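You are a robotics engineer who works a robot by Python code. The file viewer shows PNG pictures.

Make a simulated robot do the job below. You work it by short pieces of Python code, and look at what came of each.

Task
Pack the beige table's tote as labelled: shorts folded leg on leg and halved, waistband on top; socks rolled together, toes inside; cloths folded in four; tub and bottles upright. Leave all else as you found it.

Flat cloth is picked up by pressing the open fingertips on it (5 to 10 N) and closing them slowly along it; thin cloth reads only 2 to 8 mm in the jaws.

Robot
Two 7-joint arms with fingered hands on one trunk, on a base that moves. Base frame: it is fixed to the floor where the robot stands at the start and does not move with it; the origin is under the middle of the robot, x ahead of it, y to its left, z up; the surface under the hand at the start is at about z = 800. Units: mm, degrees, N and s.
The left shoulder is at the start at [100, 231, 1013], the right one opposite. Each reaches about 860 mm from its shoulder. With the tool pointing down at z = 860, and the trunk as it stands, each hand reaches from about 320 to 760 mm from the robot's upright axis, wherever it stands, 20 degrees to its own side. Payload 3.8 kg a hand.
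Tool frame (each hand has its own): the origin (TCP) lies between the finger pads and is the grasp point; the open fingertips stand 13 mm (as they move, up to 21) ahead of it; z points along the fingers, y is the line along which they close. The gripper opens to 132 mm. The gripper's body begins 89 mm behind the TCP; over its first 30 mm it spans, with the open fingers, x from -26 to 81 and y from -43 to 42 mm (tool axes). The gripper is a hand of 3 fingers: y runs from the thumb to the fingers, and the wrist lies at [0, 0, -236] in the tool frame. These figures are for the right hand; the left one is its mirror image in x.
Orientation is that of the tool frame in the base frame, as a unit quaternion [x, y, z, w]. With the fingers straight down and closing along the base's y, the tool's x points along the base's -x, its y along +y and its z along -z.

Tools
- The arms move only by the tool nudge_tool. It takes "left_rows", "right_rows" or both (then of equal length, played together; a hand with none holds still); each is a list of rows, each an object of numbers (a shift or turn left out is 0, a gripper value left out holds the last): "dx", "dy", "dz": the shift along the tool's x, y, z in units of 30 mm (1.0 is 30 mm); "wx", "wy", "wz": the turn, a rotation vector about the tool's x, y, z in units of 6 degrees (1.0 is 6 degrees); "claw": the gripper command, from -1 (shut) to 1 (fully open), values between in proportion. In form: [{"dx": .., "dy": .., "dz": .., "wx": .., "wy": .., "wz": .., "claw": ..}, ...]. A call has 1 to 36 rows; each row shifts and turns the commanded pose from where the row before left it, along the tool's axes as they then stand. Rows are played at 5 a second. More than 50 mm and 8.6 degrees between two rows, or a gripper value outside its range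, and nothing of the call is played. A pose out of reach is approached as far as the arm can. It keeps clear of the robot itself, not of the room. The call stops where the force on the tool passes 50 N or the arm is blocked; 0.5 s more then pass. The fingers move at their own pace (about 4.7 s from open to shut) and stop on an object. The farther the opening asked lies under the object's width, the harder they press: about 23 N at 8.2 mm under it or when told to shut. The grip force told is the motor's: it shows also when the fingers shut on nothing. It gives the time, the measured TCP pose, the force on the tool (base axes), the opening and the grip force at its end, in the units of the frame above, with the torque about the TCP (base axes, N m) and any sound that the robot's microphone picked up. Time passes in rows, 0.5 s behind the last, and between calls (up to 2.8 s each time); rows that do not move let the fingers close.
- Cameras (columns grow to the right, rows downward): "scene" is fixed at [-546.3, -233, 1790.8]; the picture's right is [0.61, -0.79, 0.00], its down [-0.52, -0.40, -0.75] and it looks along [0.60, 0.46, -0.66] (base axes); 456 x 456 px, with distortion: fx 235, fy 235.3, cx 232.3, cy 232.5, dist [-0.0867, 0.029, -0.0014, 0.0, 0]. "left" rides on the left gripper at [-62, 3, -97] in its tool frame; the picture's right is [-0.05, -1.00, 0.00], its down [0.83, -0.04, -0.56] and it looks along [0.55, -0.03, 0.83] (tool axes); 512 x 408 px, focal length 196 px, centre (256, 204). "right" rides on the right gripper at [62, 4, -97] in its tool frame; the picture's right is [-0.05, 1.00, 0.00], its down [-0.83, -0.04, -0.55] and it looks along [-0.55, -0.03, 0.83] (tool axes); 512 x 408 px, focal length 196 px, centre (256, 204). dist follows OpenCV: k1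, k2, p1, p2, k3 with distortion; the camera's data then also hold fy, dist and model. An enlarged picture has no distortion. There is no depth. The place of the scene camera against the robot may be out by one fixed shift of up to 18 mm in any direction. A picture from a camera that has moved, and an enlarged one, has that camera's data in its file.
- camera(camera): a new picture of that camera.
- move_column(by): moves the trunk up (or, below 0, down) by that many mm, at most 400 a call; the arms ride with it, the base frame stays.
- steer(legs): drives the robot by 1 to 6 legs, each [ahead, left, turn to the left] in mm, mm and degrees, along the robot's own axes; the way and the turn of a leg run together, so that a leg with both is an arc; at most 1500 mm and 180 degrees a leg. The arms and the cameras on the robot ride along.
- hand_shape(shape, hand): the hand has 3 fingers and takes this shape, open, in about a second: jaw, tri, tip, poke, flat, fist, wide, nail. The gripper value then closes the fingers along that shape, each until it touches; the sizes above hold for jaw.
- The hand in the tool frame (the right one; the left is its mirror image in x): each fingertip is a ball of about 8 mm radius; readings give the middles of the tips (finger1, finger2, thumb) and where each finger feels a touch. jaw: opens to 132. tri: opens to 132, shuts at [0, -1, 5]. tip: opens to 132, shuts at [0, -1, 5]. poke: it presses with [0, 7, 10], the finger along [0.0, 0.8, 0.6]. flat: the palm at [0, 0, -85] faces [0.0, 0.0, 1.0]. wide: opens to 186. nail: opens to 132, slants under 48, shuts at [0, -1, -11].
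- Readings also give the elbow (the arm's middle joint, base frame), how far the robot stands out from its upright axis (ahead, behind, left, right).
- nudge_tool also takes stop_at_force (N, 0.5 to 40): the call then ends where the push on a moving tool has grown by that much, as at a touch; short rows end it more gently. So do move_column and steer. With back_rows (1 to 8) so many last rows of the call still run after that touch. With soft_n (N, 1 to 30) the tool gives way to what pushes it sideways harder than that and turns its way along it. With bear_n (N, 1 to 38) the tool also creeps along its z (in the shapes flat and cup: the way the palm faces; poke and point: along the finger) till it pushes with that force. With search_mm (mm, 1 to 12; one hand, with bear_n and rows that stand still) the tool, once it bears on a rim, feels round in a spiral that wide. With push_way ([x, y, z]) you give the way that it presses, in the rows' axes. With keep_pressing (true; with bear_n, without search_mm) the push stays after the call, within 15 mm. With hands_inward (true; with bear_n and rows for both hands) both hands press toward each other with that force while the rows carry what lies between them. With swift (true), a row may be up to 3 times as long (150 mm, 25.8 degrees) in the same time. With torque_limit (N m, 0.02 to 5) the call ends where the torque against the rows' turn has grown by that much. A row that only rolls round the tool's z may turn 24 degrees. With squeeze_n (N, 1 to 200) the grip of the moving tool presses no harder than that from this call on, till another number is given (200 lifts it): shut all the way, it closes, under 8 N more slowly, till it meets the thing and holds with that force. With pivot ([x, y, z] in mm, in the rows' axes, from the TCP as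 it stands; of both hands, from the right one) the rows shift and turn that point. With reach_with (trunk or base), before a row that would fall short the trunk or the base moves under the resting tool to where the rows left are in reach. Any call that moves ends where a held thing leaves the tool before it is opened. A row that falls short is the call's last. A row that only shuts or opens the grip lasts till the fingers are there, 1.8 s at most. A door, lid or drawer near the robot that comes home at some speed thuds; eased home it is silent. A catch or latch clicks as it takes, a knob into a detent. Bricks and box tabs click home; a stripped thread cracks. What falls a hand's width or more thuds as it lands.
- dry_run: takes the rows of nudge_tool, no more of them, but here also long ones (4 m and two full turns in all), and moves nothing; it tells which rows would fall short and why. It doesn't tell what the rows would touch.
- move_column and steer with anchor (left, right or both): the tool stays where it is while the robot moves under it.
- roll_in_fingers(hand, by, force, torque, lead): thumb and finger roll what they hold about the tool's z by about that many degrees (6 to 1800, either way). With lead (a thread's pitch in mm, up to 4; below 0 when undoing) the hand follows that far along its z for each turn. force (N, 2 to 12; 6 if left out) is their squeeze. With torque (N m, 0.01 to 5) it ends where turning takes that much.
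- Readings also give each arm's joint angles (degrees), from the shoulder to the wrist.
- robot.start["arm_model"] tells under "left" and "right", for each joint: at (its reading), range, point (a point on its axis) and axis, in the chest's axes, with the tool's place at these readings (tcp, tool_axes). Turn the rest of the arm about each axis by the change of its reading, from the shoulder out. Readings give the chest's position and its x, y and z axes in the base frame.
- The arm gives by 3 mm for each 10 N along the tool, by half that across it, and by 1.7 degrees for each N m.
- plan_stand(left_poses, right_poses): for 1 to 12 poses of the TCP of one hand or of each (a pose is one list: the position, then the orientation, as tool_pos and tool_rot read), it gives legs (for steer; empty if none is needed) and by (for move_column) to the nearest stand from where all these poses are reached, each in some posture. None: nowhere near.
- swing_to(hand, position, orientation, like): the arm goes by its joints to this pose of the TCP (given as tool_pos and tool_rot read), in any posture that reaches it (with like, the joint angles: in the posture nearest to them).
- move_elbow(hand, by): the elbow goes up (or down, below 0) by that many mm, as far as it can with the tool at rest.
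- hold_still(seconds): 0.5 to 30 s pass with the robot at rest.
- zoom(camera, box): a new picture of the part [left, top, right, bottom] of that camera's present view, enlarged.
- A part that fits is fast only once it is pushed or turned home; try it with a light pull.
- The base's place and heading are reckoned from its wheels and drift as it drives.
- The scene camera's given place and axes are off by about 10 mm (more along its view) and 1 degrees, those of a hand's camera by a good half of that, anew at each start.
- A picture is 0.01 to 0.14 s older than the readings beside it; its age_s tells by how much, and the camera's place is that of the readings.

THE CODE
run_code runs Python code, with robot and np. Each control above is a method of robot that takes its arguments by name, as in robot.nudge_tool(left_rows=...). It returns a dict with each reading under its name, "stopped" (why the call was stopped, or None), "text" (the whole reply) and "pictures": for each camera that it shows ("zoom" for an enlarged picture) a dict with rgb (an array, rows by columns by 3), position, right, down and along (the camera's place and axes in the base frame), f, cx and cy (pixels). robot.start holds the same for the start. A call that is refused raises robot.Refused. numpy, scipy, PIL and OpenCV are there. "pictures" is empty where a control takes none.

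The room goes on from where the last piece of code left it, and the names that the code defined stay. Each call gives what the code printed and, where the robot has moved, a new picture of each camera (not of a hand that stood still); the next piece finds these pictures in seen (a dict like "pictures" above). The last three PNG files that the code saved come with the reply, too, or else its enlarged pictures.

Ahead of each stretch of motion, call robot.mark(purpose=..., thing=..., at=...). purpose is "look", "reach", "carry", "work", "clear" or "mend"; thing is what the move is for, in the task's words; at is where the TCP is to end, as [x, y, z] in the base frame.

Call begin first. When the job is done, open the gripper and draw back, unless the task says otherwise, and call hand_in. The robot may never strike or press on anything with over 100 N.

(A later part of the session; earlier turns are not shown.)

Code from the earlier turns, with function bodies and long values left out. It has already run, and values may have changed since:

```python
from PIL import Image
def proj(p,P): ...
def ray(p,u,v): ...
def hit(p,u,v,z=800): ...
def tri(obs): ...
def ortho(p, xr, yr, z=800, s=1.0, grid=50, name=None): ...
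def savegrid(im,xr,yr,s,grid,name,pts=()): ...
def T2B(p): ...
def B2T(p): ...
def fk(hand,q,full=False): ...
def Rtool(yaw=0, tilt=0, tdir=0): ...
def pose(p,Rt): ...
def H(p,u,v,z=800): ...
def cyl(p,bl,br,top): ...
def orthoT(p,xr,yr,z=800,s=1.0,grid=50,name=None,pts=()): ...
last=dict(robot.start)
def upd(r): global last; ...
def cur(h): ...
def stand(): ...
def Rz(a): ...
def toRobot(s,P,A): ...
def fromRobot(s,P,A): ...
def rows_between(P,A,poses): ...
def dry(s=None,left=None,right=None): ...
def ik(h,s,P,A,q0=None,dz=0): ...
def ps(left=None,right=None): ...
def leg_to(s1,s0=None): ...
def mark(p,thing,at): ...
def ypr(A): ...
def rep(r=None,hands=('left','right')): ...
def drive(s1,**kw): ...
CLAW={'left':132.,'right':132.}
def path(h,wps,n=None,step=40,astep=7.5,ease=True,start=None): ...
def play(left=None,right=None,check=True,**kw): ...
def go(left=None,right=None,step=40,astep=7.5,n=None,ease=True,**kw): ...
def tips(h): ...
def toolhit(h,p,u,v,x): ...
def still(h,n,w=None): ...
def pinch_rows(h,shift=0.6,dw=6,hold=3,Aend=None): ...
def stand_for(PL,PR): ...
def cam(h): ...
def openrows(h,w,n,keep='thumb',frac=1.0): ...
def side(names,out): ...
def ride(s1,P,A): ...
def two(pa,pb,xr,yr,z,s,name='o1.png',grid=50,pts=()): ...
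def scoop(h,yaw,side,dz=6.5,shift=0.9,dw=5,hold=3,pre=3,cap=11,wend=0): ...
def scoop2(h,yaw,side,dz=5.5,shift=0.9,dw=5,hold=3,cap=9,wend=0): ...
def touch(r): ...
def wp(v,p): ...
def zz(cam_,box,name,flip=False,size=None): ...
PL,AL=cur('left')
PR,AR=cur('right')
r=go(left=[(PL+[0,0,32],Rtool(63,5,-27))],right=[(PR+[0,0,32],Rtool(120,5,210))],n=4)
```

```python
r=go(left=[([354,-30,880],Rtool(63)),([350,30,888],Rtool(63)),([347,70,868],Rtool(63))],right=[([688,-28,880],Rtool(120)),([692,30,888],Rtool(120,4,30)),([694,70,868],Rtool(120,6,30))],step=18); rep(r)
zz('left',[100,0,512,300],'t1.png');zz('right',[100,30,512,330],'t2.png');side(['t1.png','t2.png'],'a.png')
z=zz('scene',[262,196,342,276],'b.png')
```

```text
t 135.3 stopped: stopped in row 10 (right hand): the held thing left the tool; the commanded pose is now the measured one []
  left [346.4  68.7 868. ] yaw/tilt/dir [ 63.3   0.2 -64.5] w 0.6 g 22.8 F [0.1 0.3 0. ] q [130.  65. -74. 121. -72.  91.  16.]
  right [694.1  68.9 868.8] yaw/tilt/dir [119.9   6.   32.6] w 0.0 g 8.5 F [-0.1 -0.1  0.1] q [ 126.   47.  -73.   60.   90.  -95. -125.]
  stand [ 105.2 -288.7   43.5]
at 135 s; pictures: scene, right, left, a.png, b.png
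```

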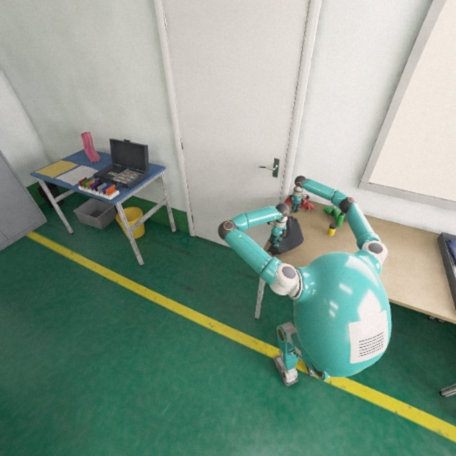

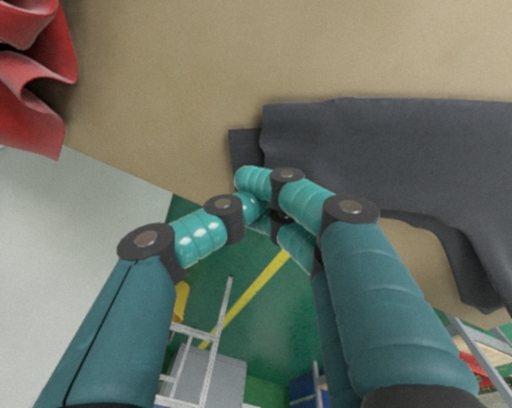

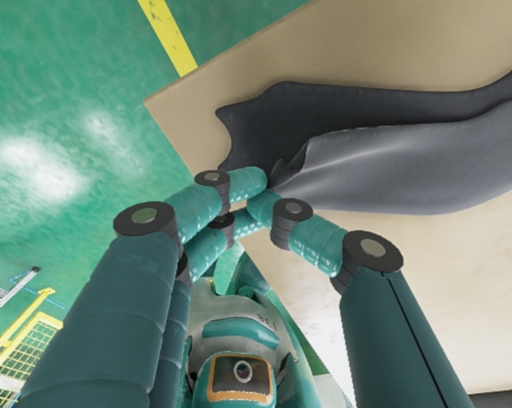

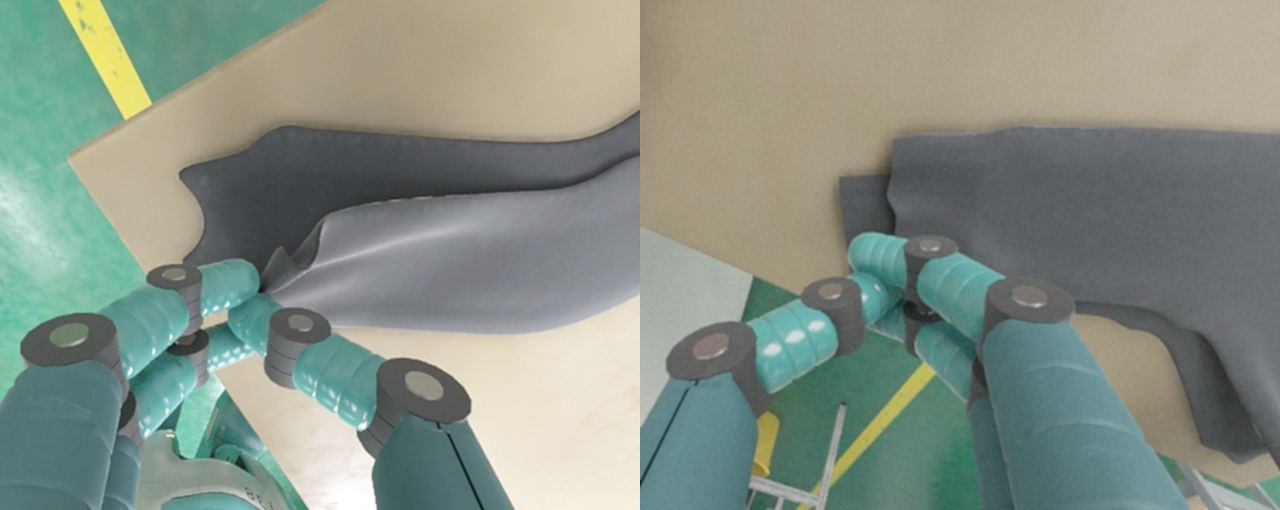

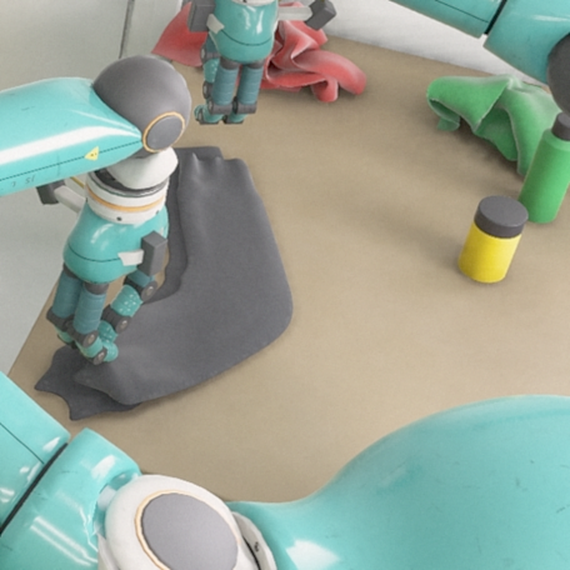

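```python
CLAW['left']=CLAW['right']=0.
mark('carry','socks',[342,92,824])
r=go(left=[([344,88,848],Rtool(63)),([342,93,824],Rtool(63))],right=[([640,-10,900],Rtool(120),60)],n=10); rep(r)
pr=cam('right'); pl=cam('left')
def bright(p,g=0.6):
    q=dict(p); q['rgb']=(255*(p['rgb']/255.)**g).astype(np.uint8); return q
two(bright(pl),bright(pr),(290,760),(-130,150),807,2.0,grid=25)
z=zz('scene',[262,196,342,276],'b.png')
```

```text
t 137.8 stopped: None []
  left [342.2  93.3 824.2] yaw/tilt/dir [63.   0.2 70.3] w 0.6 g 22.9 F [0.  0.4 0.2] q [124.  67. -76. 122. -78.  88.  12.]
  right [640.  -10.1 900. ] yaw/tilt/dir [119.8   0.1  53.7] w 59.2 g 0.0 F [ 0.2 -0.4  0.3] q [ 126.   60.  -70.   84.  100. -102. -113.]
  stand [ 105.2 -288.7   43.5]
at 138 s; pictures: scene, right, left, o1.png, b.png
```

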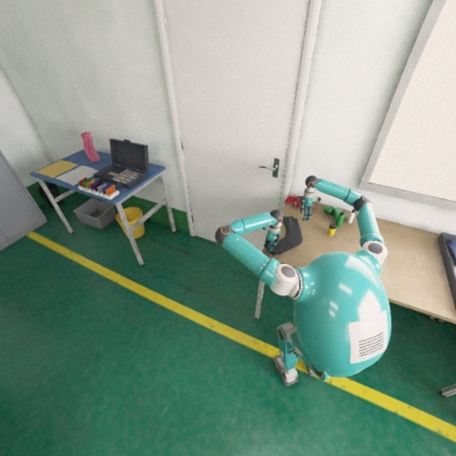

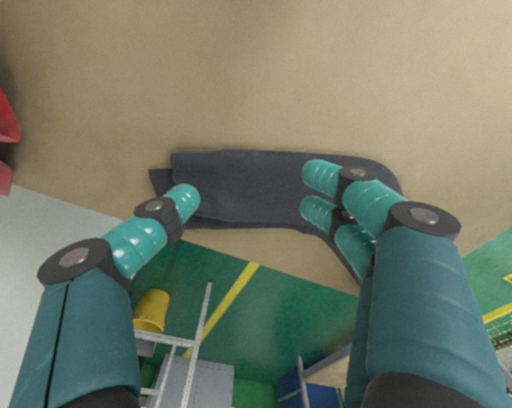

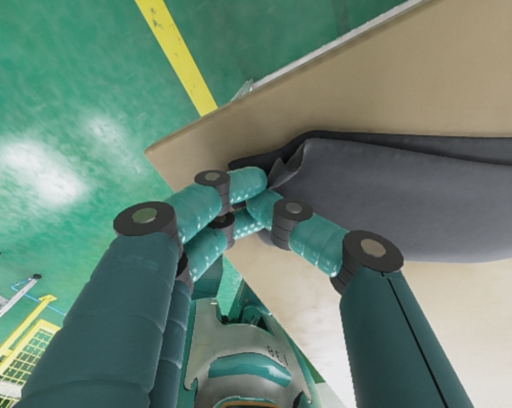

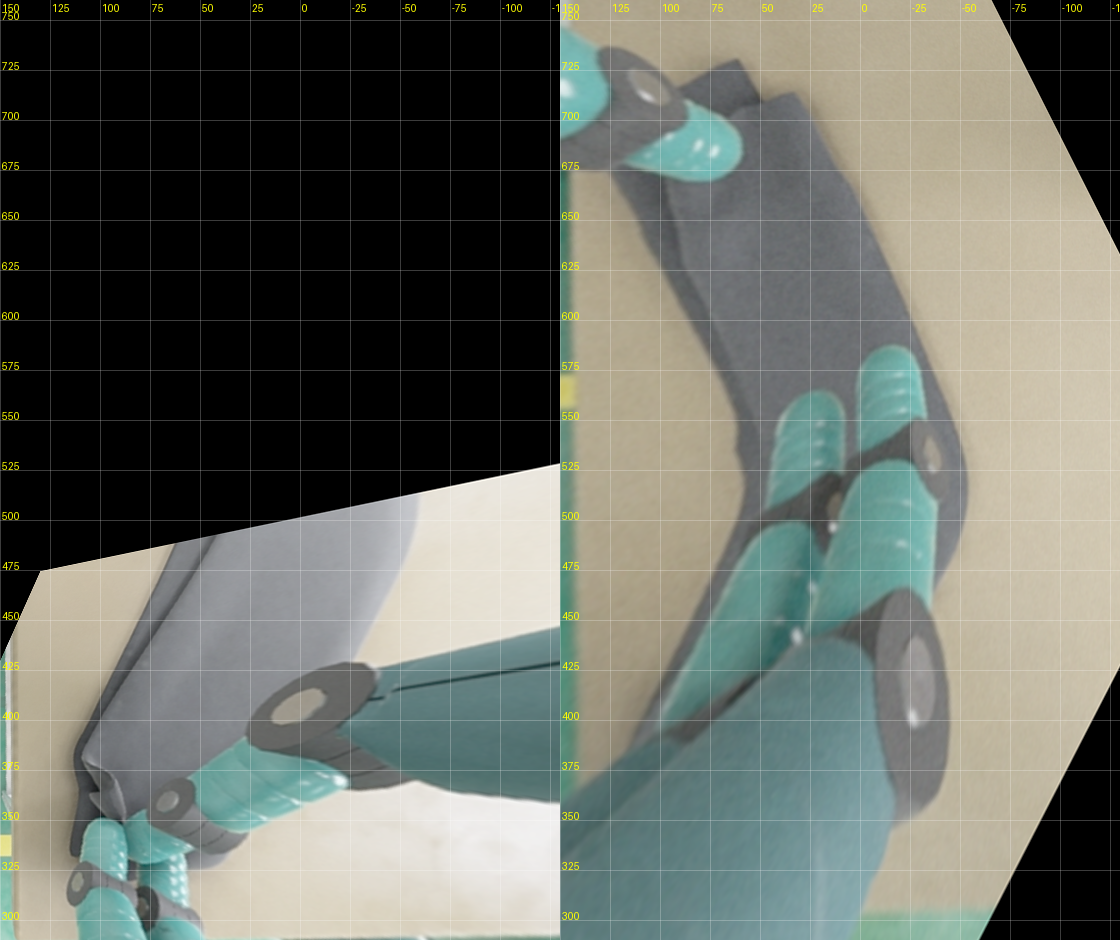

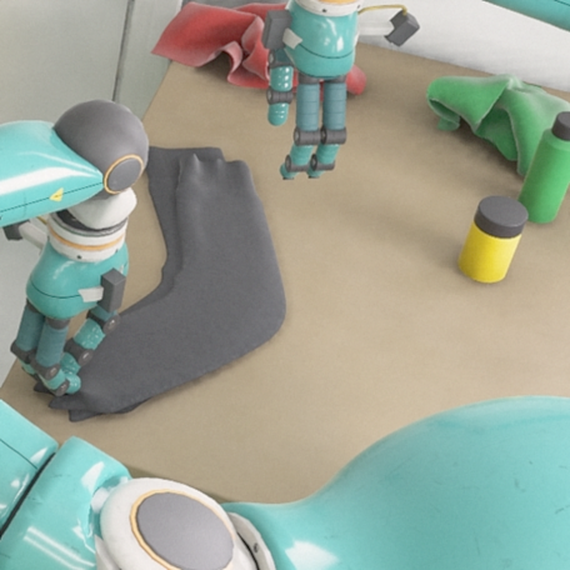

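```python
mark('reach','socks',[350,83,817])
AL=Rtool(63,1.2,-27)
P,A=cur('left')
oL=[(P+[0,0,z],A,w) for z,w in ((0,6),(0,12),(2,18),(6,24))]
CLAW['left']=24.
pL=path('left',[([345,88,842],Rtool(63),42),([350,83.5,838],AL,60),([350.4,83.2,824],AL,60)],n=10,start=oL[-1][:2])
pR=path('right',[([600,-120,950],Rtool(112),60),([545,-215,950],Rtool(105),60)],n=14)
r=play(left=oL+pL,right=pR)
r=play(left=still('left',5),bear_n=5,check=False); rep(r); touch(r)
zz('left',[130,80,400,290],'t1.png');zz('right',[170,180,370,340],'t2.png',flip=True);side(['t1.png','t2.png'],'a.png')
```

```text
t 142.5 stopped: None []
  left [350.5  83.2 817.9] yaw/tilt/dir [ 62.9   1.3 -19.7] w 58.6 g 0.0 F [-0.4  0.8  4.5] q [123.  66. -76. 122. -80.  86.  14.]
  right [ 544.6 -215.4  950.6] yaw/tilt/dir [105.3   0.1 136.5] w 59.2 g 0.1 F [0.2 0.  0.1] q [ 128.   93.  -58.  128.  122. -104.  -82.]
  stand [ 105.2 -288.7   43.5]
['left_mean force: [-0.16, 0.48, 2.0]', 'left_touch: [[-12.1, 38.3, 15.0], -, -]', 'right_mean force: [0.11, 0.04, 0.06]']
at 143 s; pictures: scene, right, left, a.png
```

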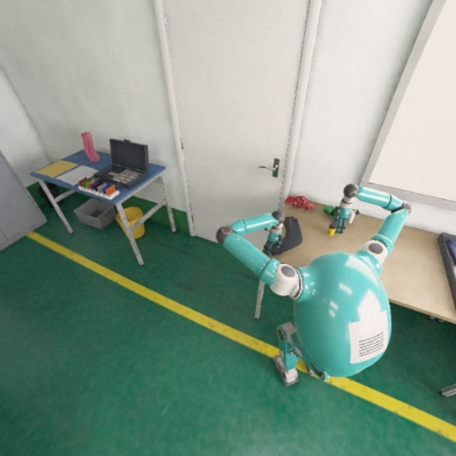

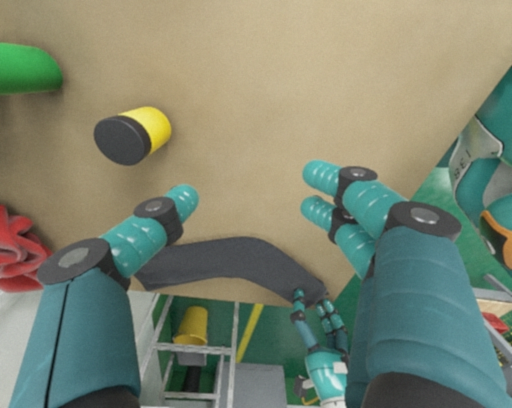

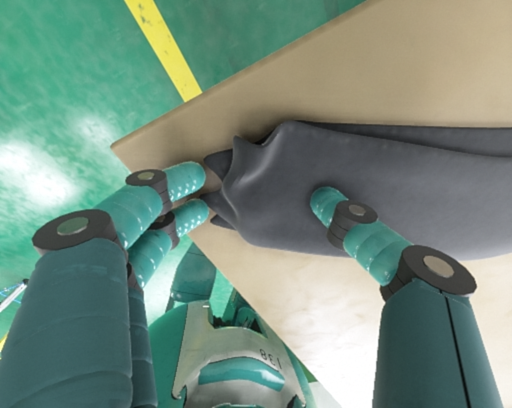

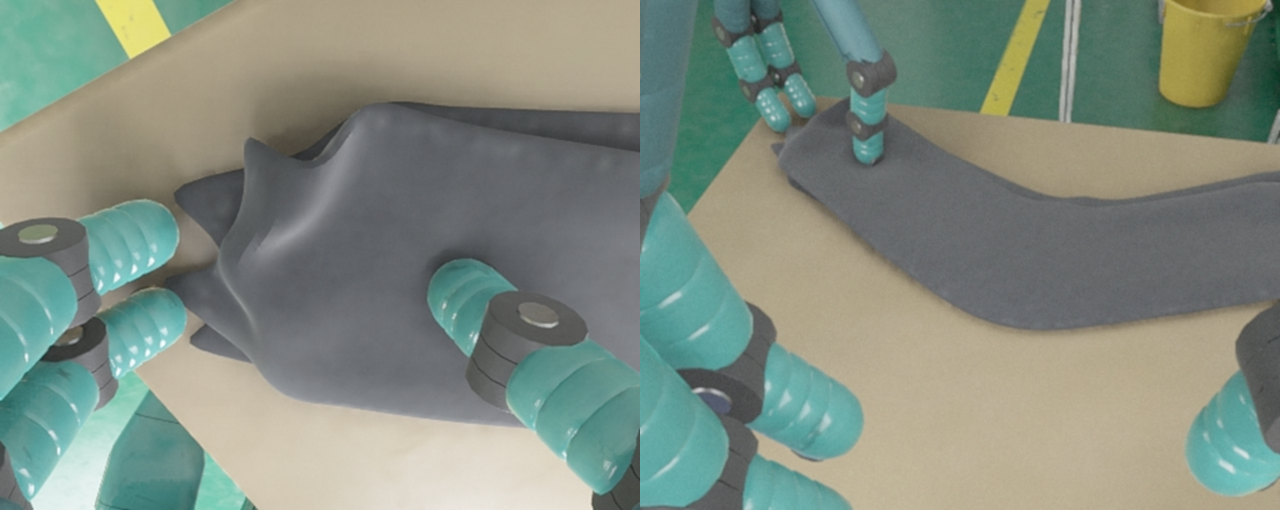

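```python
mark('work','socks',[377,70,817])
CLAW['left']=58.
r=play(left=pinch_rows('left',shift=0.9,dw=5,Aend=Rtool(63,0.6,-27)),bear_n=7,check=False); rep(r,['left']); touch(r)
zz('left',[130,80,400,290],'t1.png');zz('right',[240,240,380,340],'t2.png',flip=True);side(['t1.png','t2.png'],'a.png')
```

```text
t 145.9 stopped: None []
  left [373.7  71.  814.8] yaw/tilt/dir [ 63.    0.6 -19.7] w 12.8 g 23.1 F [-1.3  0.5  7.3] q [124.  60. -76. 118. -81.  87.  15.]
  stand [ 105.2 -288.7   43.5]
['left_mean force: [-1.51, 0.73, 6.99]', 'left_touch: [[-11.7, 9.5, 12.6], -, -]', 'right_mean force: [0.01, -0.11, 0.0]']
at 146 s; pictures: scene, left, a.png
```

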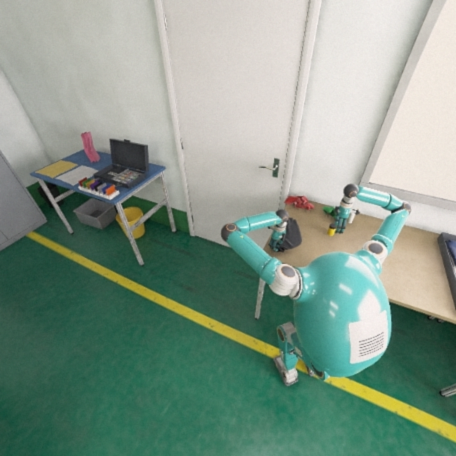

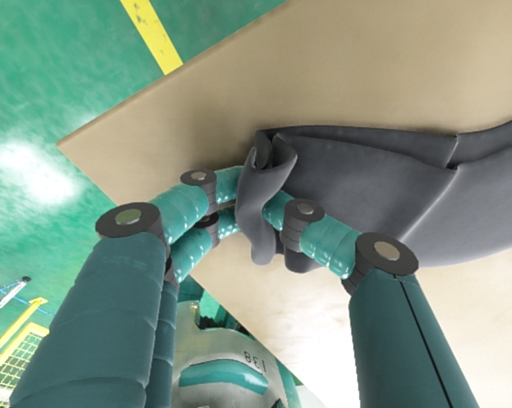

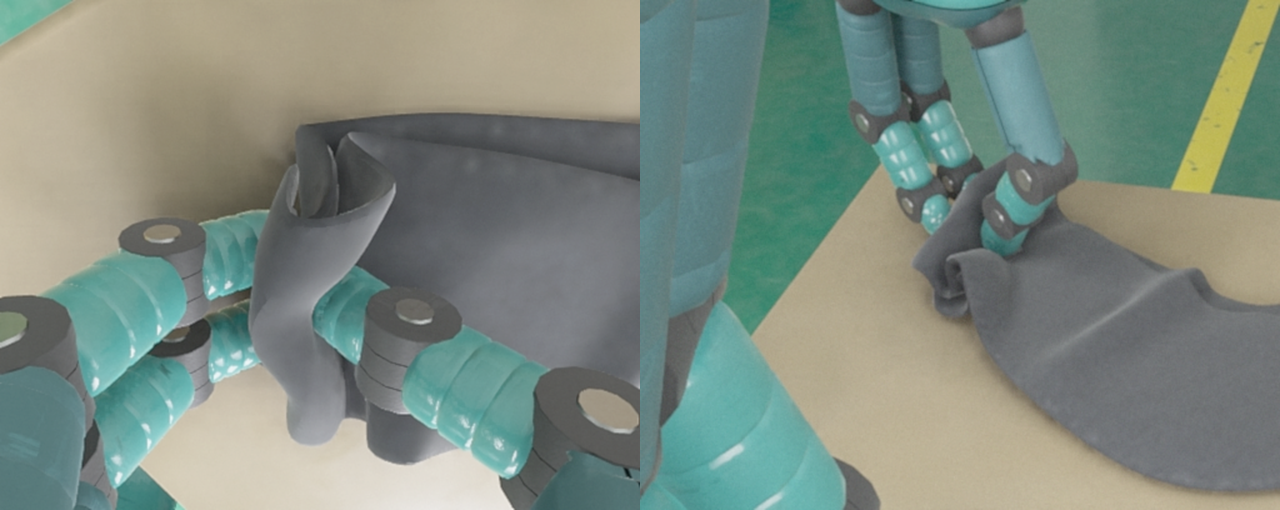

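```python
def dirv(a): return np.array([np.cos(np.radians(a)),np.sin(np.radians(a)),0])
def Rroll(a,t,yawoff=90):
    """rolling direction a; t>0: wrist leans forward (fingers point back); fingers at the rear"""
    return Rtool(a+yawoff,abs(t),a+180 if t>0 else a)
O1=np.array([350.4,83.2,0]); d1=dirv(-27)
def S1(s,z,lat=0): return O1+d1*s+dirv(63)*lat+[0,0,z]
P,A=cur('left'); print((P-O1)@d1)
mark('work','socks',S1(70,838))
r=go(left=[(S1(34,840),Rroll(-27,18)),(S1(55,850),Rroll(-27,42)),(S1(70,840),Rroll(-27,55))],n=11); rep(r,['left'])
zz('left',[130,80,400,290],'t1.png');zz('right',[220,220,380,340],'t2.png',flip=True);side(['t1.png','t2.png'],'a.png')
```

```text
26.29710323114705
t 148.6 stopped: None []
  left [412.9  51.7 837.6] yaw/tilt/dir [ 62.2  55.1 153. ] w 9.6 g 23.1 F [-0.1  0.5  0.5] q [ 147.    9. -124.   61.  -48.  115.   -9.]
  stand [ 105.2 -288.7   43.5]
at 149 s; pictures: scene, left, a.png
```

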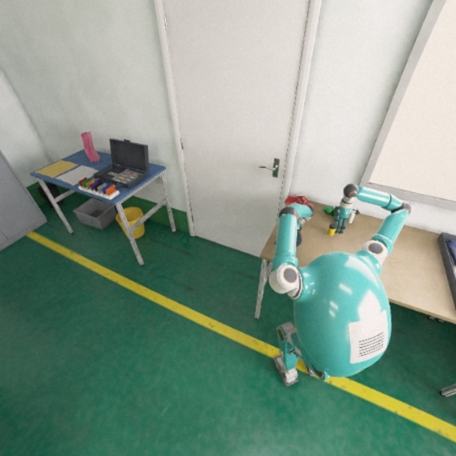

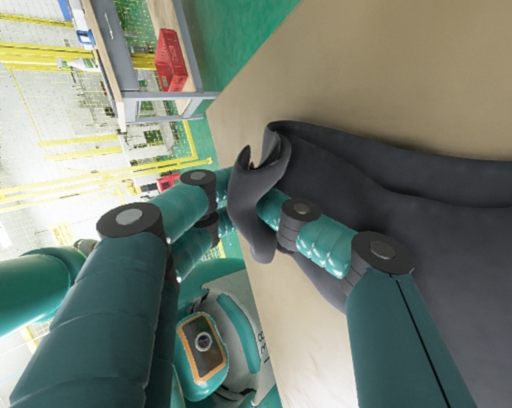

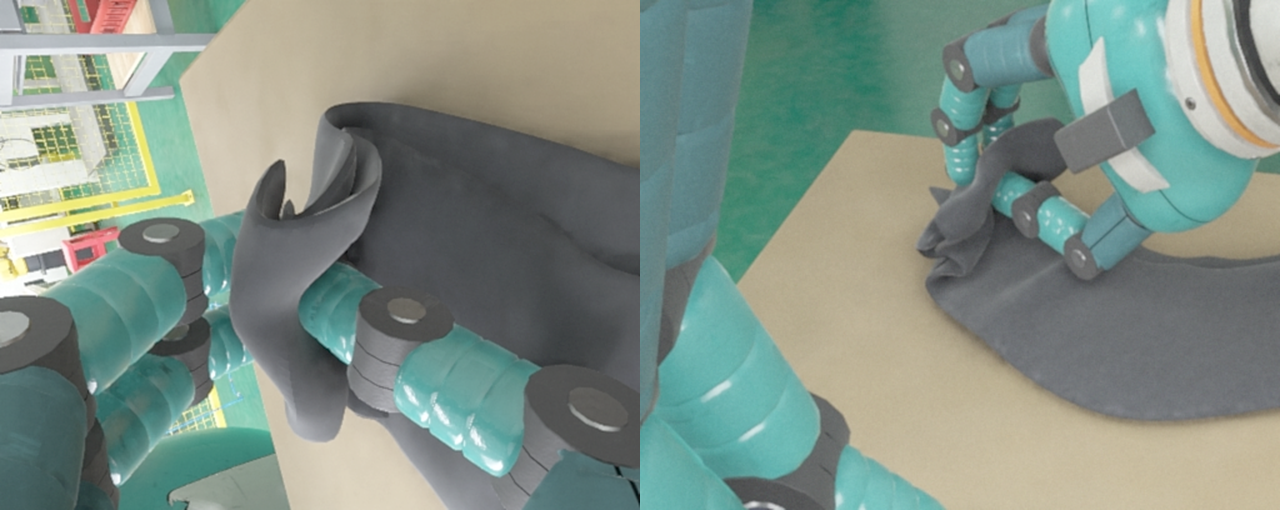

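```python
r=go(left=[(S1(100,835),Rroll(-27,46))],n=5)
zz('left',[130,80,400,290],'t1.png');zz('right',[200,210,380,340],'t2.png',flip=True);side(['t1.png','t2.png'],'b.png')
oL=openrows('left',30,4,keep='thumb',frac=1.0); CLAW['left']=30.
print(oL[-1][0],(oL[-1][0]-O1)@d1)
pL=path('left',[(S1(118,838),Rroll(-27,35),34),(S1(140,842),Rroll(-27,18),40),(S1(135,880),Rroll(-27,5),50),(S1(95,900),Rroll(-27,0),62)],n=13,start=oL[-1][:2])
r=play(left=oL+pL); rep(r,['left'])
zz('left',[130,60,400,270],'t1.png');zz('right',[200,210,380,340],'t2.png',flip=True);side(['t1.png','t2.png'],'a.png')
```

```text
[432.8  40.6 842.6] 92.76864830192356
t 153.8 stopped: None []
  left [435.2  40.6 899.4] yaw/tilt/dir [ 63.3   0.1 115.5] w 61.4 g 0.0 F [0.1 0.  0. ] q [ 154.   49. -100.  101.  -59.   78.    5.]
  stand [ 105.2 -288.7   43.5]
at 154 s; pictures: scene, left, b.png, a.png
```

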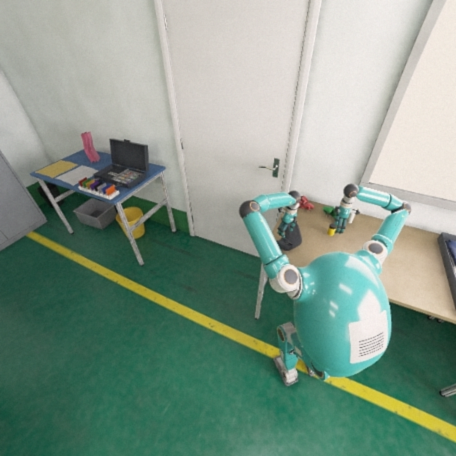

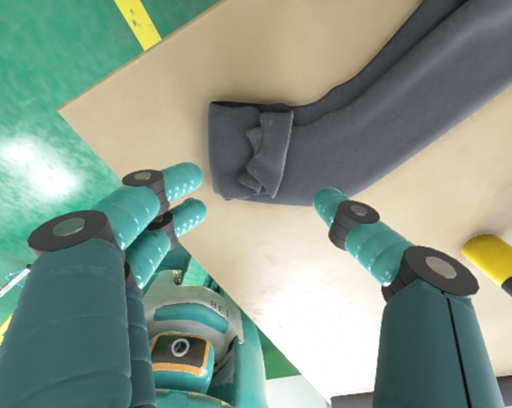

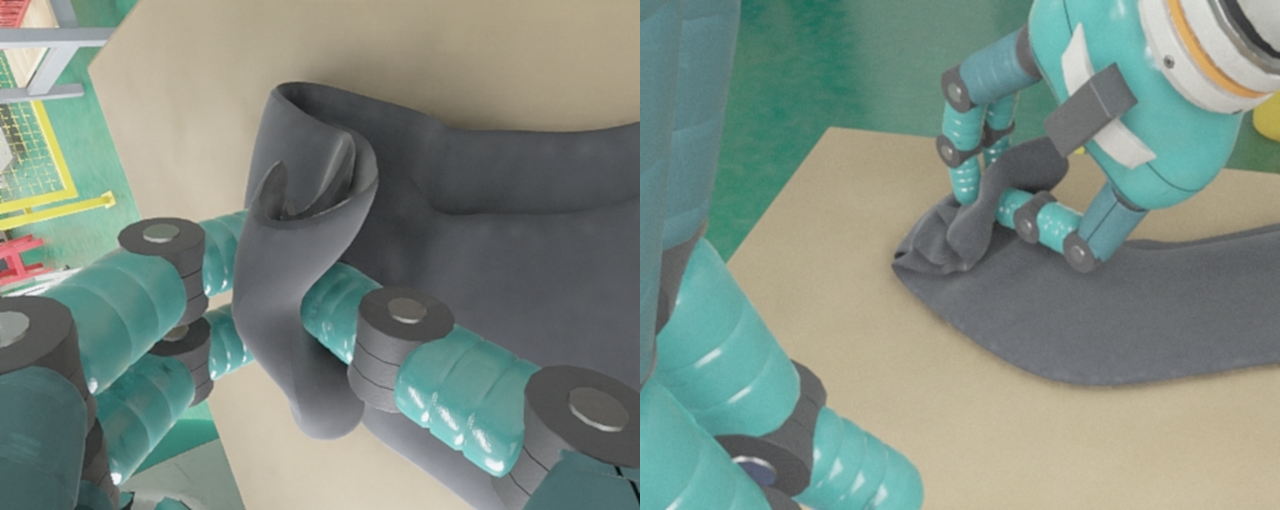

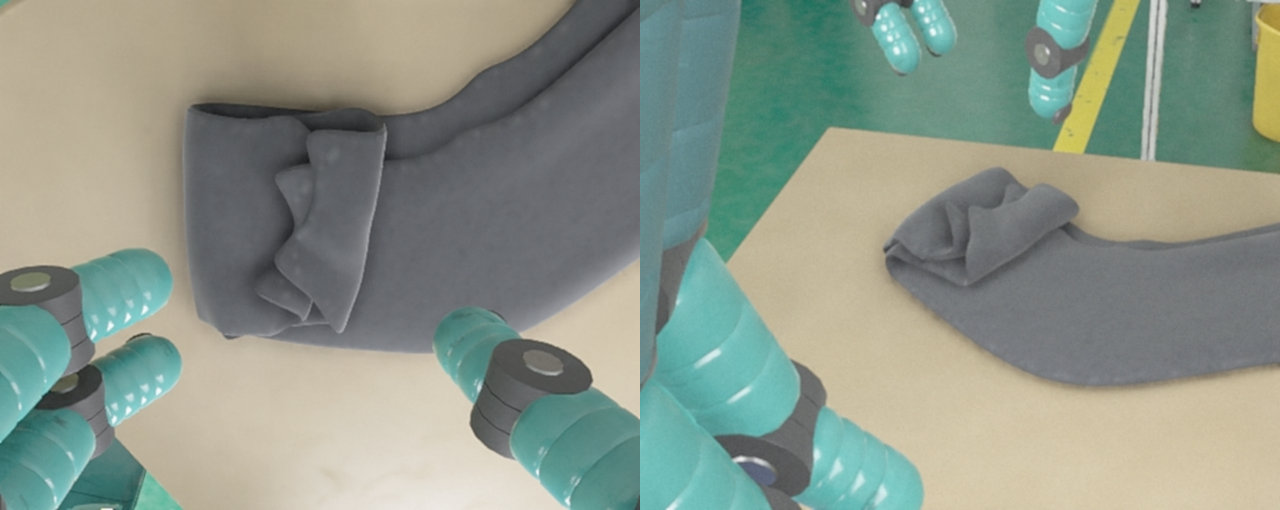

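```python
def orthoS(p,O,a,sr,lr,z,s=3,name='o1.png',pts=(),g=0.65):
    """top view along a strip: up = rolling direction a, left = +lat"""
    M=Rz(a).T; q=dict(bright(p,g))
    q['position']=M@(B2T(p['position'])-O)
    for k in ['right','down','along']: q[k]=M@B2T(p[k])
    im=ortho(q,sr,lr,z,s); savegrid(im,sr,lr,s,20,name,[M@(np.array(t)-O) for t in pts])
zl=robot.zoom(camera='left',box=[150,20,450,260])['pictures']['zoom']
zr=robot.zoom(camera='right',box=[170,200,370,340])['pictures']['zoom']
orthoS(zl,O1,-27,(20,260),(-90,120),814,name='t1.png',pts=tips('left'));orthoS(zr,O1,-27,(20,260),(-90,120),814,name='t2.png');side(['t1.png','t2.png'],'o1.png')
```

```text
at 154 s; pictures: o1.png
```

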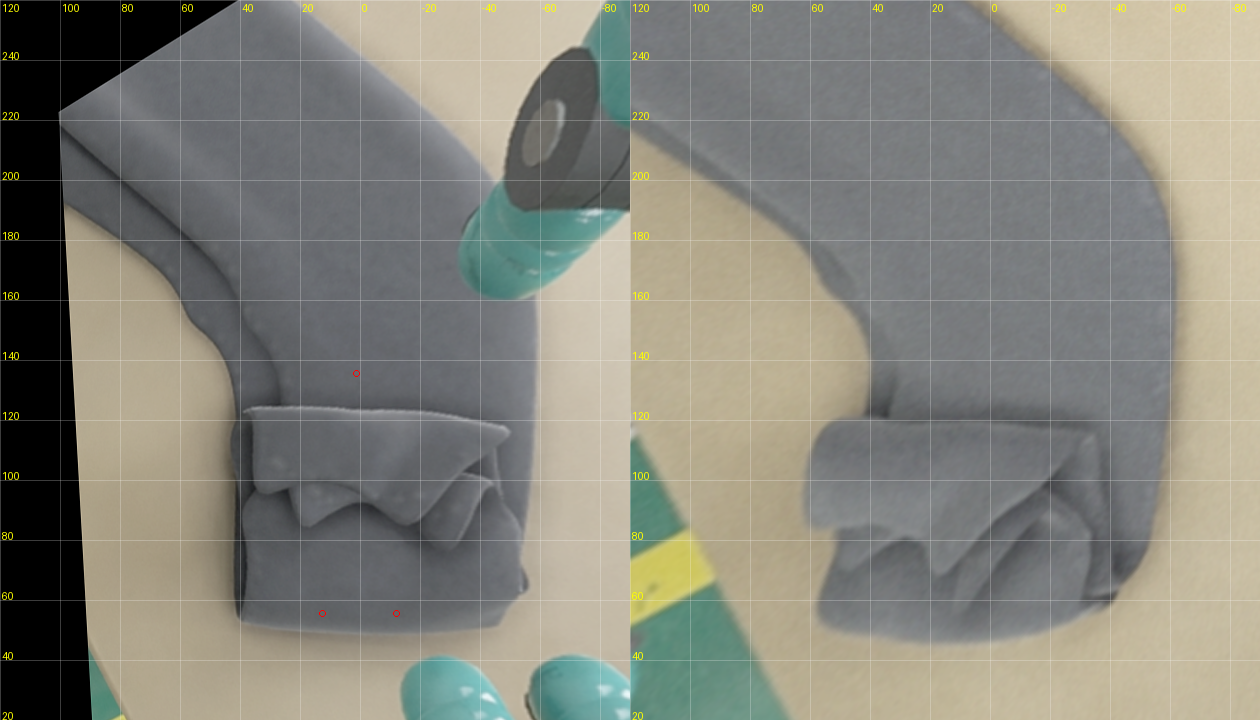

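```python
mark('work','socks',S1(68,818,-4))
A=Rroll(-27,-6)
r=go(left=[(S1(58,865,-4),A,36),(S1(56,826,-4),A,28)],n=7)
r=play(left=still('left',5),bear_n=5,check=False); rep(r,['left']); touch(r)
zz('left',[160,90,370,260],'t1.png');zz('right',[220,220,380,340],'t2.png',flip=True);side(['t1.png','t2.png'],'b.png')
r=play(left=scoop2('left',63,'fingers',dz=4,cap=8,dw=4.5),bear_n=7,check=False); rep(r,['left']); touch(r)
zz('left',[160,90,370,260],'t1.png');zz('right',[220,220,380,340],'t2.png',flip=True);side(['t1.png','t2.png'],'a.png')
```

```text
t 157.1 stopped: None []
  left [399.3  53.1 819.6] yaw/tilt/dir [ 63.    6.  -29.8] w 29.0 g 0.0 F [-0.6  0.9  3.8] q [ 147.   58. -105.  116.  -70.   64.   11.]
  stand [ 105.2 -288.7   43.5]
['left_mean force: [-0.39, 0.48, 1.65]', 'right_mean force: [0.02, -0.13, 0.11]']
t 159.5 stopped: None []
  left [411.1  47.5 817.7] yaw/tilt/dir [ 62.9   8.3 -26.4] w 10.0 g 22.7 F [-1.3  0.3  6.6] q [ 146.   58. -104.  116.  -72.   62.   12.]
  stand [ 105.2 -288.7   43.5]
['left_mean force: [-1.38, 0.49, 6.4]', 'right_mean force: [0.02, -0.15, 0.09]']
at 160 s; pictures: scene, left, b.png, a.png
```

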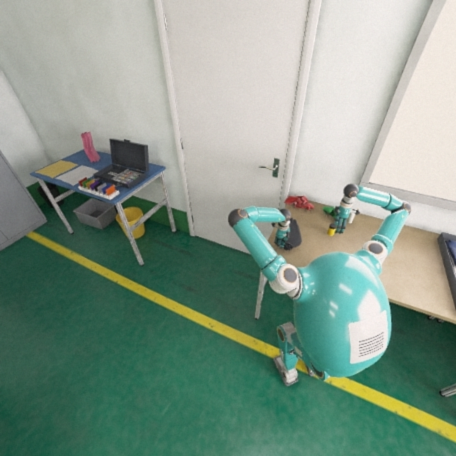

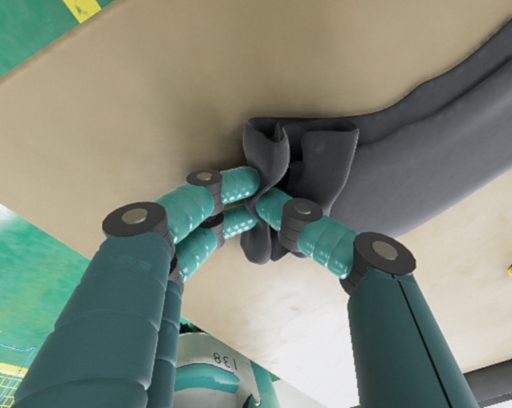

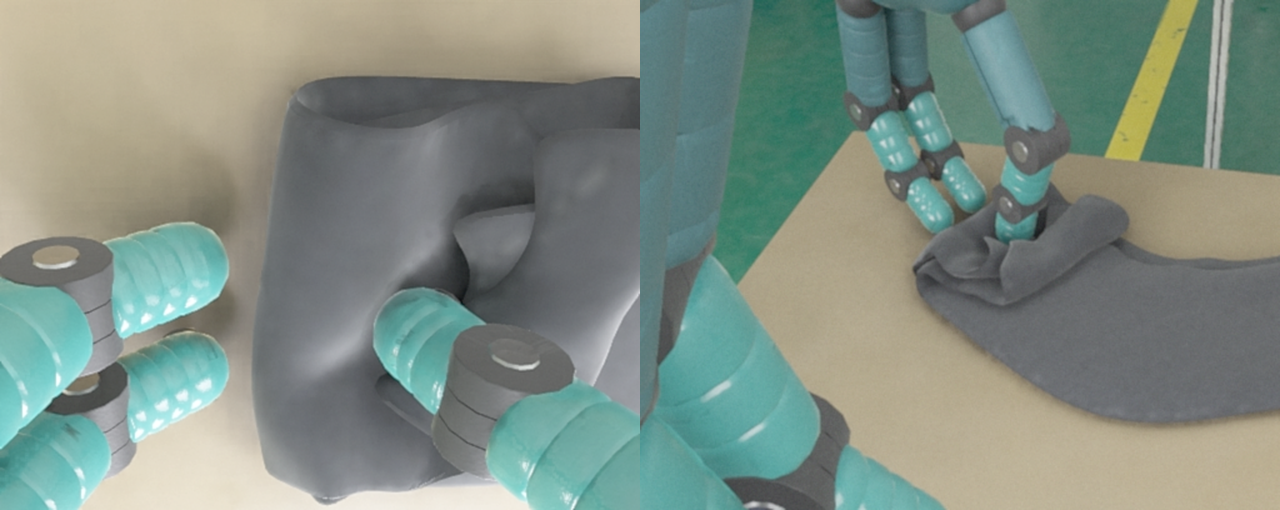

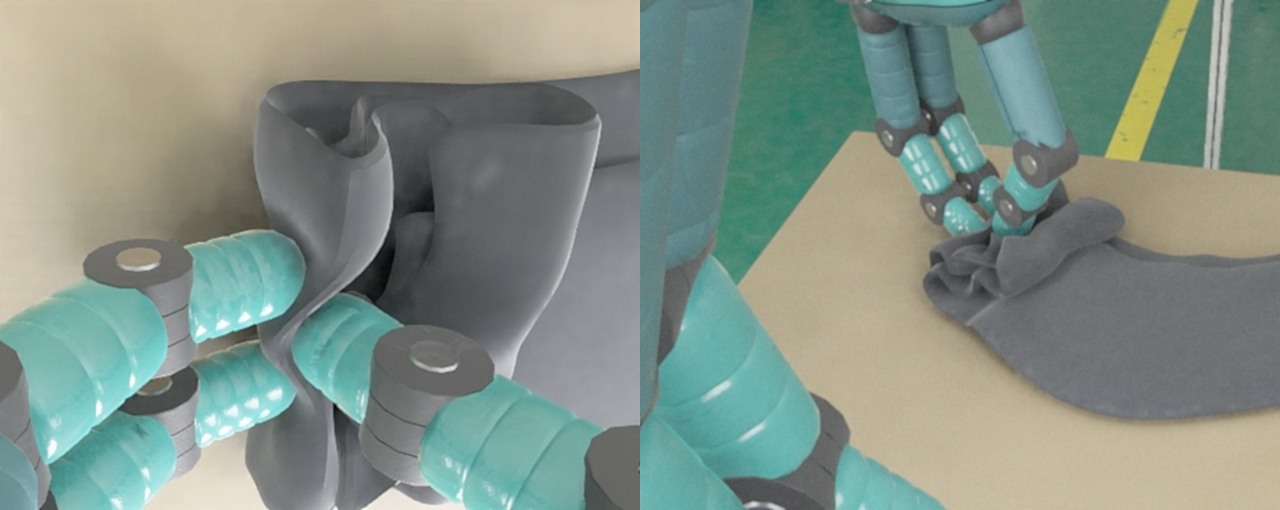

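```python
mark('work','socks',S1(138,842,-2))
r=go(left=[(S1(74,843,-4),Rroll(-27,8)),(S1(98,862,-4),Rroll(-27,26)),(S1(124,857,-3),Rroll(-25,38)),(S1(140,840,-1),Rroll(-23,42))],n=13); rep(r,['left'])
zz('left',[150,70,400,270],'t1.png');zz('right',[200,210,360,330],'t2.png',flip=True);side(['t1.png','t2.png'],'a.png')
```

```text
t 162.6 stopped: None []
  left [475.4  18.8 837.3] yaw/tilt/dir [ 67.   42.4 157.1] w 6.0 g 22.6 F [-0.1  0.1  0.5] q [ 144.    4. -118.   43.  -49.  115.  -10.]
  stand [ 105.2 -288.7   43.5]
at 163 s; pictures: scene, left, a.png
```

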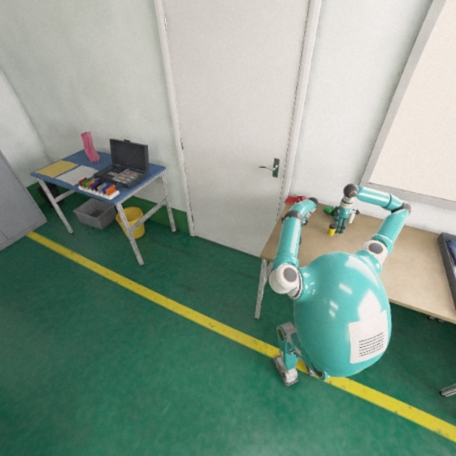

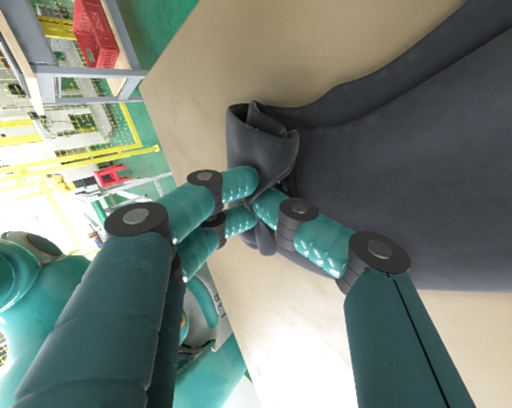

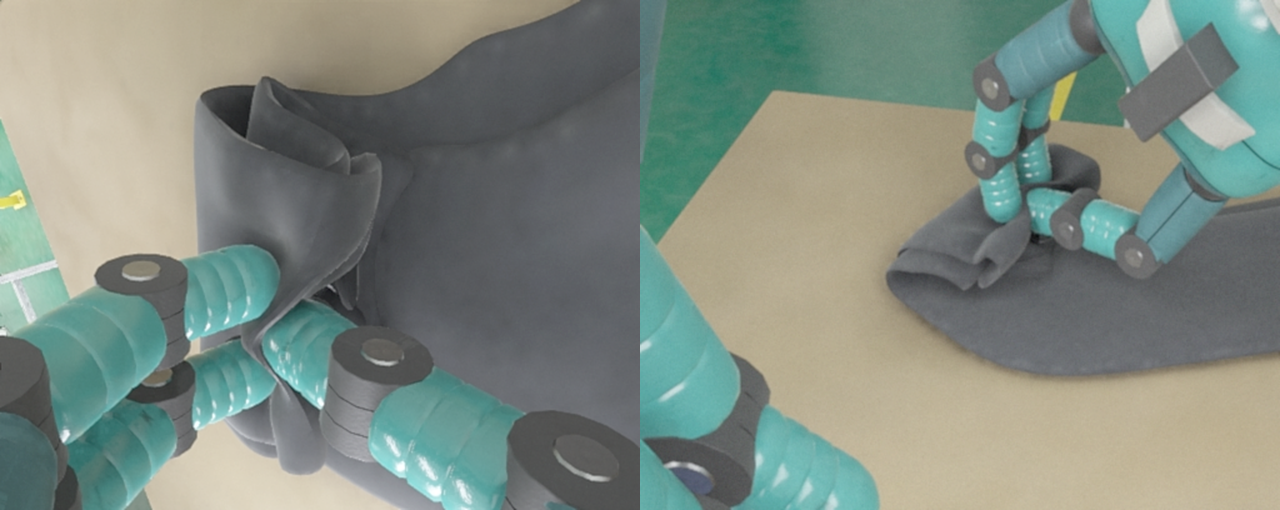

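```python
oL=openrows('left',22,3,keep='thumb',frac=0.4); CLAW['left']=22.
pL=path('left',[(S1(156,836,2),Rroll(-20,30),26),(S1(178,838,8),Rroll(-15,14),28),(S1(168,872,4),Rroll(-10,4),30),(S1(125,895,-2),Rroll(-10,0),30)],n=12,start=oL[-1][:2])
r=play(left=oL+pL); rep(r,['left'])
zl=robot.zoom(camera='left',box=[150,20,450,260])['pictures']['zoom']
zr=robot.zoom(camera='right',box=[170,200,370,340])['pictures']['zoom']
orthoS(zl,O1,-27,(60,300),(-90,120),818,name='t1.png',pts=tips('left'));orthoS(zr,O1,-27,(60,300),(-90,120),818,name='t2.png');side(['t1.png','t2.png'],'o1.png')
zz('left',[150,60,380,240],'t1.png');zz('right',[210,215,330,305],'t2.png',flip=True);side(['t1.png','t2.png'],'a.png')
```

```text
t 166.1 stopped: None []
  left [459.7  24.9 894. ] yaw/tilt/dir [ 79.8   0.3 -11.2] w 29.6 g 0.0 F [-0.1  0.2  0. ] q [ 156.   44. -104.   96.  -56.   76.   21.]
  stand [ 105.2 -288.7   43.5]
at 166 s; pictures: scene, left, o1.png, a.png
```

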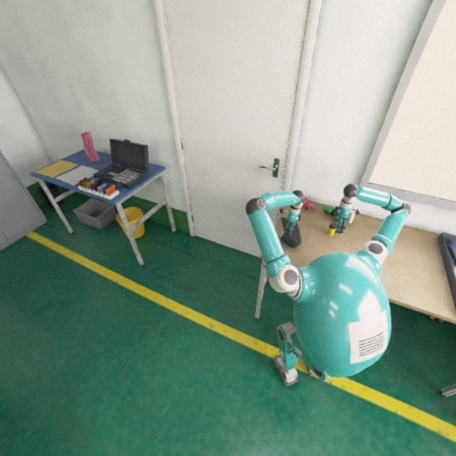

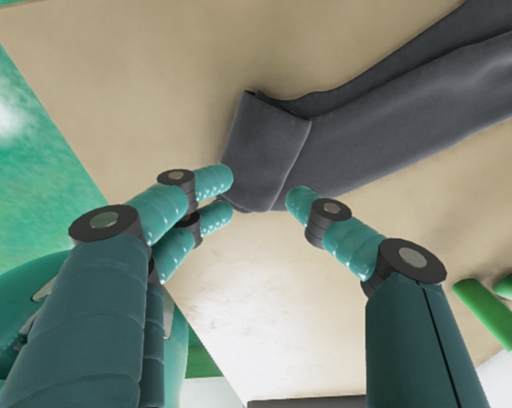

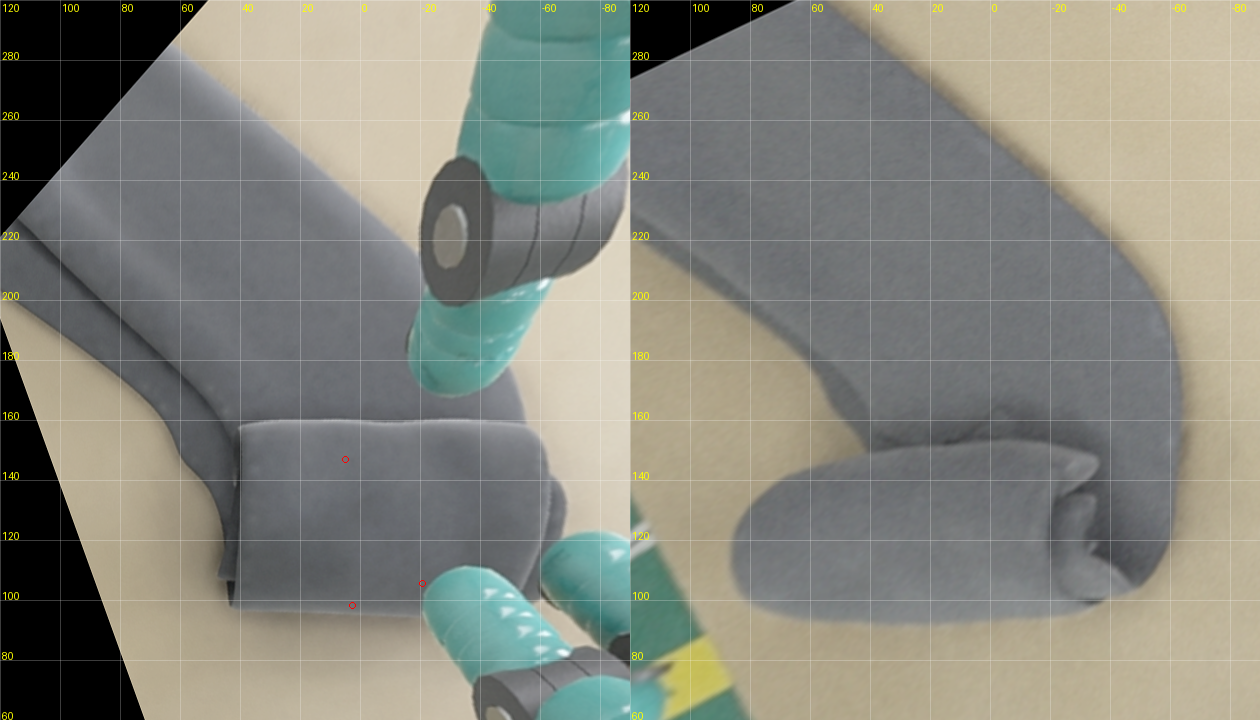

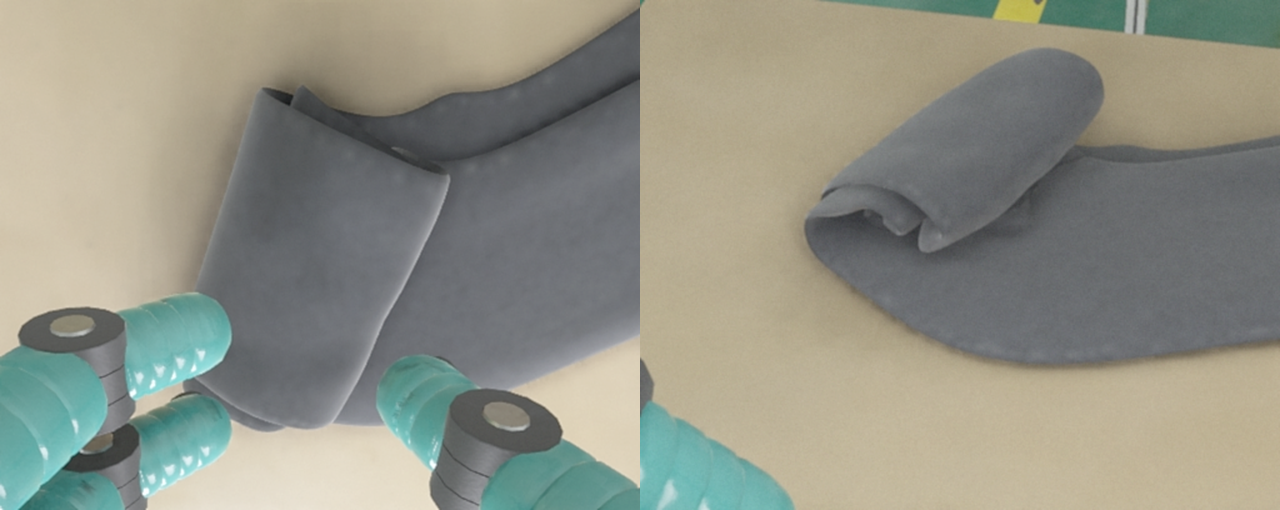

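```python
def S1d(s,l,z): return S1(s,z,l)
for t in (25,30,35,40):
    print(t,dry(None,left=[(S1d(112,-6,822),Rroll(-27,-20)),(S1d(150,2,865),Rroll(-15,12)),(S1d(205,28,848),Rroll(4,t))]).split('\n')[0][:160])
print(S1d(205,28,848))
for s in [(105,-289,43.5),(140,-215,20),(140,-200,0),(140,-200,-15)]:
  for P,a in (([575,30,850],25),([640,60,850],28),([700,95,850],28)):
    best=None
    for t in (45,35,25,15,5):
        q,e=ik('left',s,P,Rroll(a,t),q0=[144,20,-110,60,-55,100,20])
        if e<3: best=t;break
    print(s,P,best,q.round())
```

```text
25 left hand would fall short: row 3 (row 3: the arm is stretched; short by 6.0 mm and 2.0 degrees; no clear posture reaches the last pose from here; it does with 
30 left hand would fall short: row 3 (row 3: joint 6 at its end (1 is at the shoulder); short by 13.0 mm and 5.0 degrees; no clear posture reaches the last pose fr
35 left hand would fall short: row 3 (row 3: joint 6 at its end (1 is at the shoulder); short by 20.0 mm and 9.0 degrees; no clear posture reaches the last pose fr
40 left hand would fall short: row 3 (row 3: joint 6 at its end (1 is at the shoulder); short by 25.0 mm and 13.0 degrees; no clear posture reaches the last pose f
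[545.8  15.1 848. ]
(105, -289, 43.5) [575, 30, 850] 15 [ 138.    1. -103.   11.  -52.  107.   21.]
(105, -289, 43.5) [640, 60, 850] None [138.   2. -97.  11. -62.  95.  23.]
(105, -289, 43.5) [700, 95, 850] None [137.   4. -92.  11. -69.  87.  21.]
(140, -215, 20) [575, 30, 850] 45 [ 136.   39. -111.   57.  -28.  108.   45.]
(140, -215, 20) [640, 60, 850] 35 [ 133.   32. -107.   34.  -38.  113.   39.]
(140, -215, 20) [700, 95, 850] 15 [ 137.   33. -110.   36.  -47.   98.   36.]
(140, -200, 0) [575, 30, 850] 45 [ 144.   72. -125.   87.  -27.   94.   50.]
(140, -200, 0) [640, 60, 850] 45 [ 136.   66. -120.   65.  -27.  105.   45.]
(140, -200, 0) [700, 95, 850] 35 [ 132.   60. -115.   47.  -37.  108.   38.]
(140, -200, -15) [575, 30, 850] 45 [ 144.  101. -122.  101.  -37.   97.   59.]
(140, -200, -15) [640, 60, 850] 45 [ 142.   93. -126.   81.  -34.  102.   49.]
(140, -200, -15) [700, 95, 850] 45 [ 132.   83. -123.   56.  -32.  112.   36.]
at 166 s; pictures: scene
```

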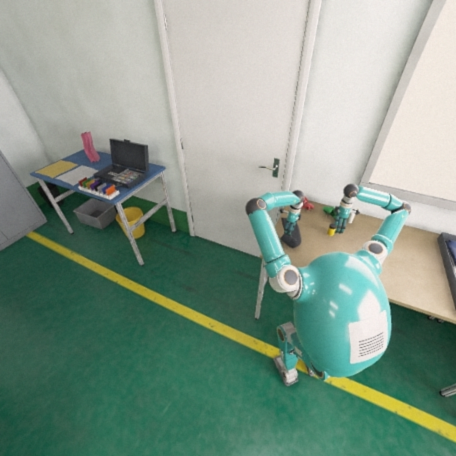

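```python
mark('reach','socks',S1(110,820,-6))
r=drive((122,-205,12),anchor='left'); rep(r)
zl=robot.zoom(camera='left',box=[150,20,450,260])['pictures']['zoom']
orthoS(zl,O1,-27,(60,300),(-90,120),826,name='o1.png',pts=tips('left'))
```

```text
t 171.1 stopped: None []
  left [460.   22.  894.5] yaw/tilt/dir [ 79.3   0.2 -11.5] w 29.6 g 0.0 F [0.  0.1 0.1] q [ 167.   78. -114.  132.  -60.   75.   53.]
  right [ 536.5 -374.8  950.8] yaw/tilt/dir [73.6  0.2 75.6] w 59.2 g 0.0 F [-0.2 -0.2  0.1] q [ 128.   93.  -58.  128.  122. -104.  -82.]
  stand [ 122.6 -210.5   11.4]
at 171 s; pictures: scene, right, o1.png
```

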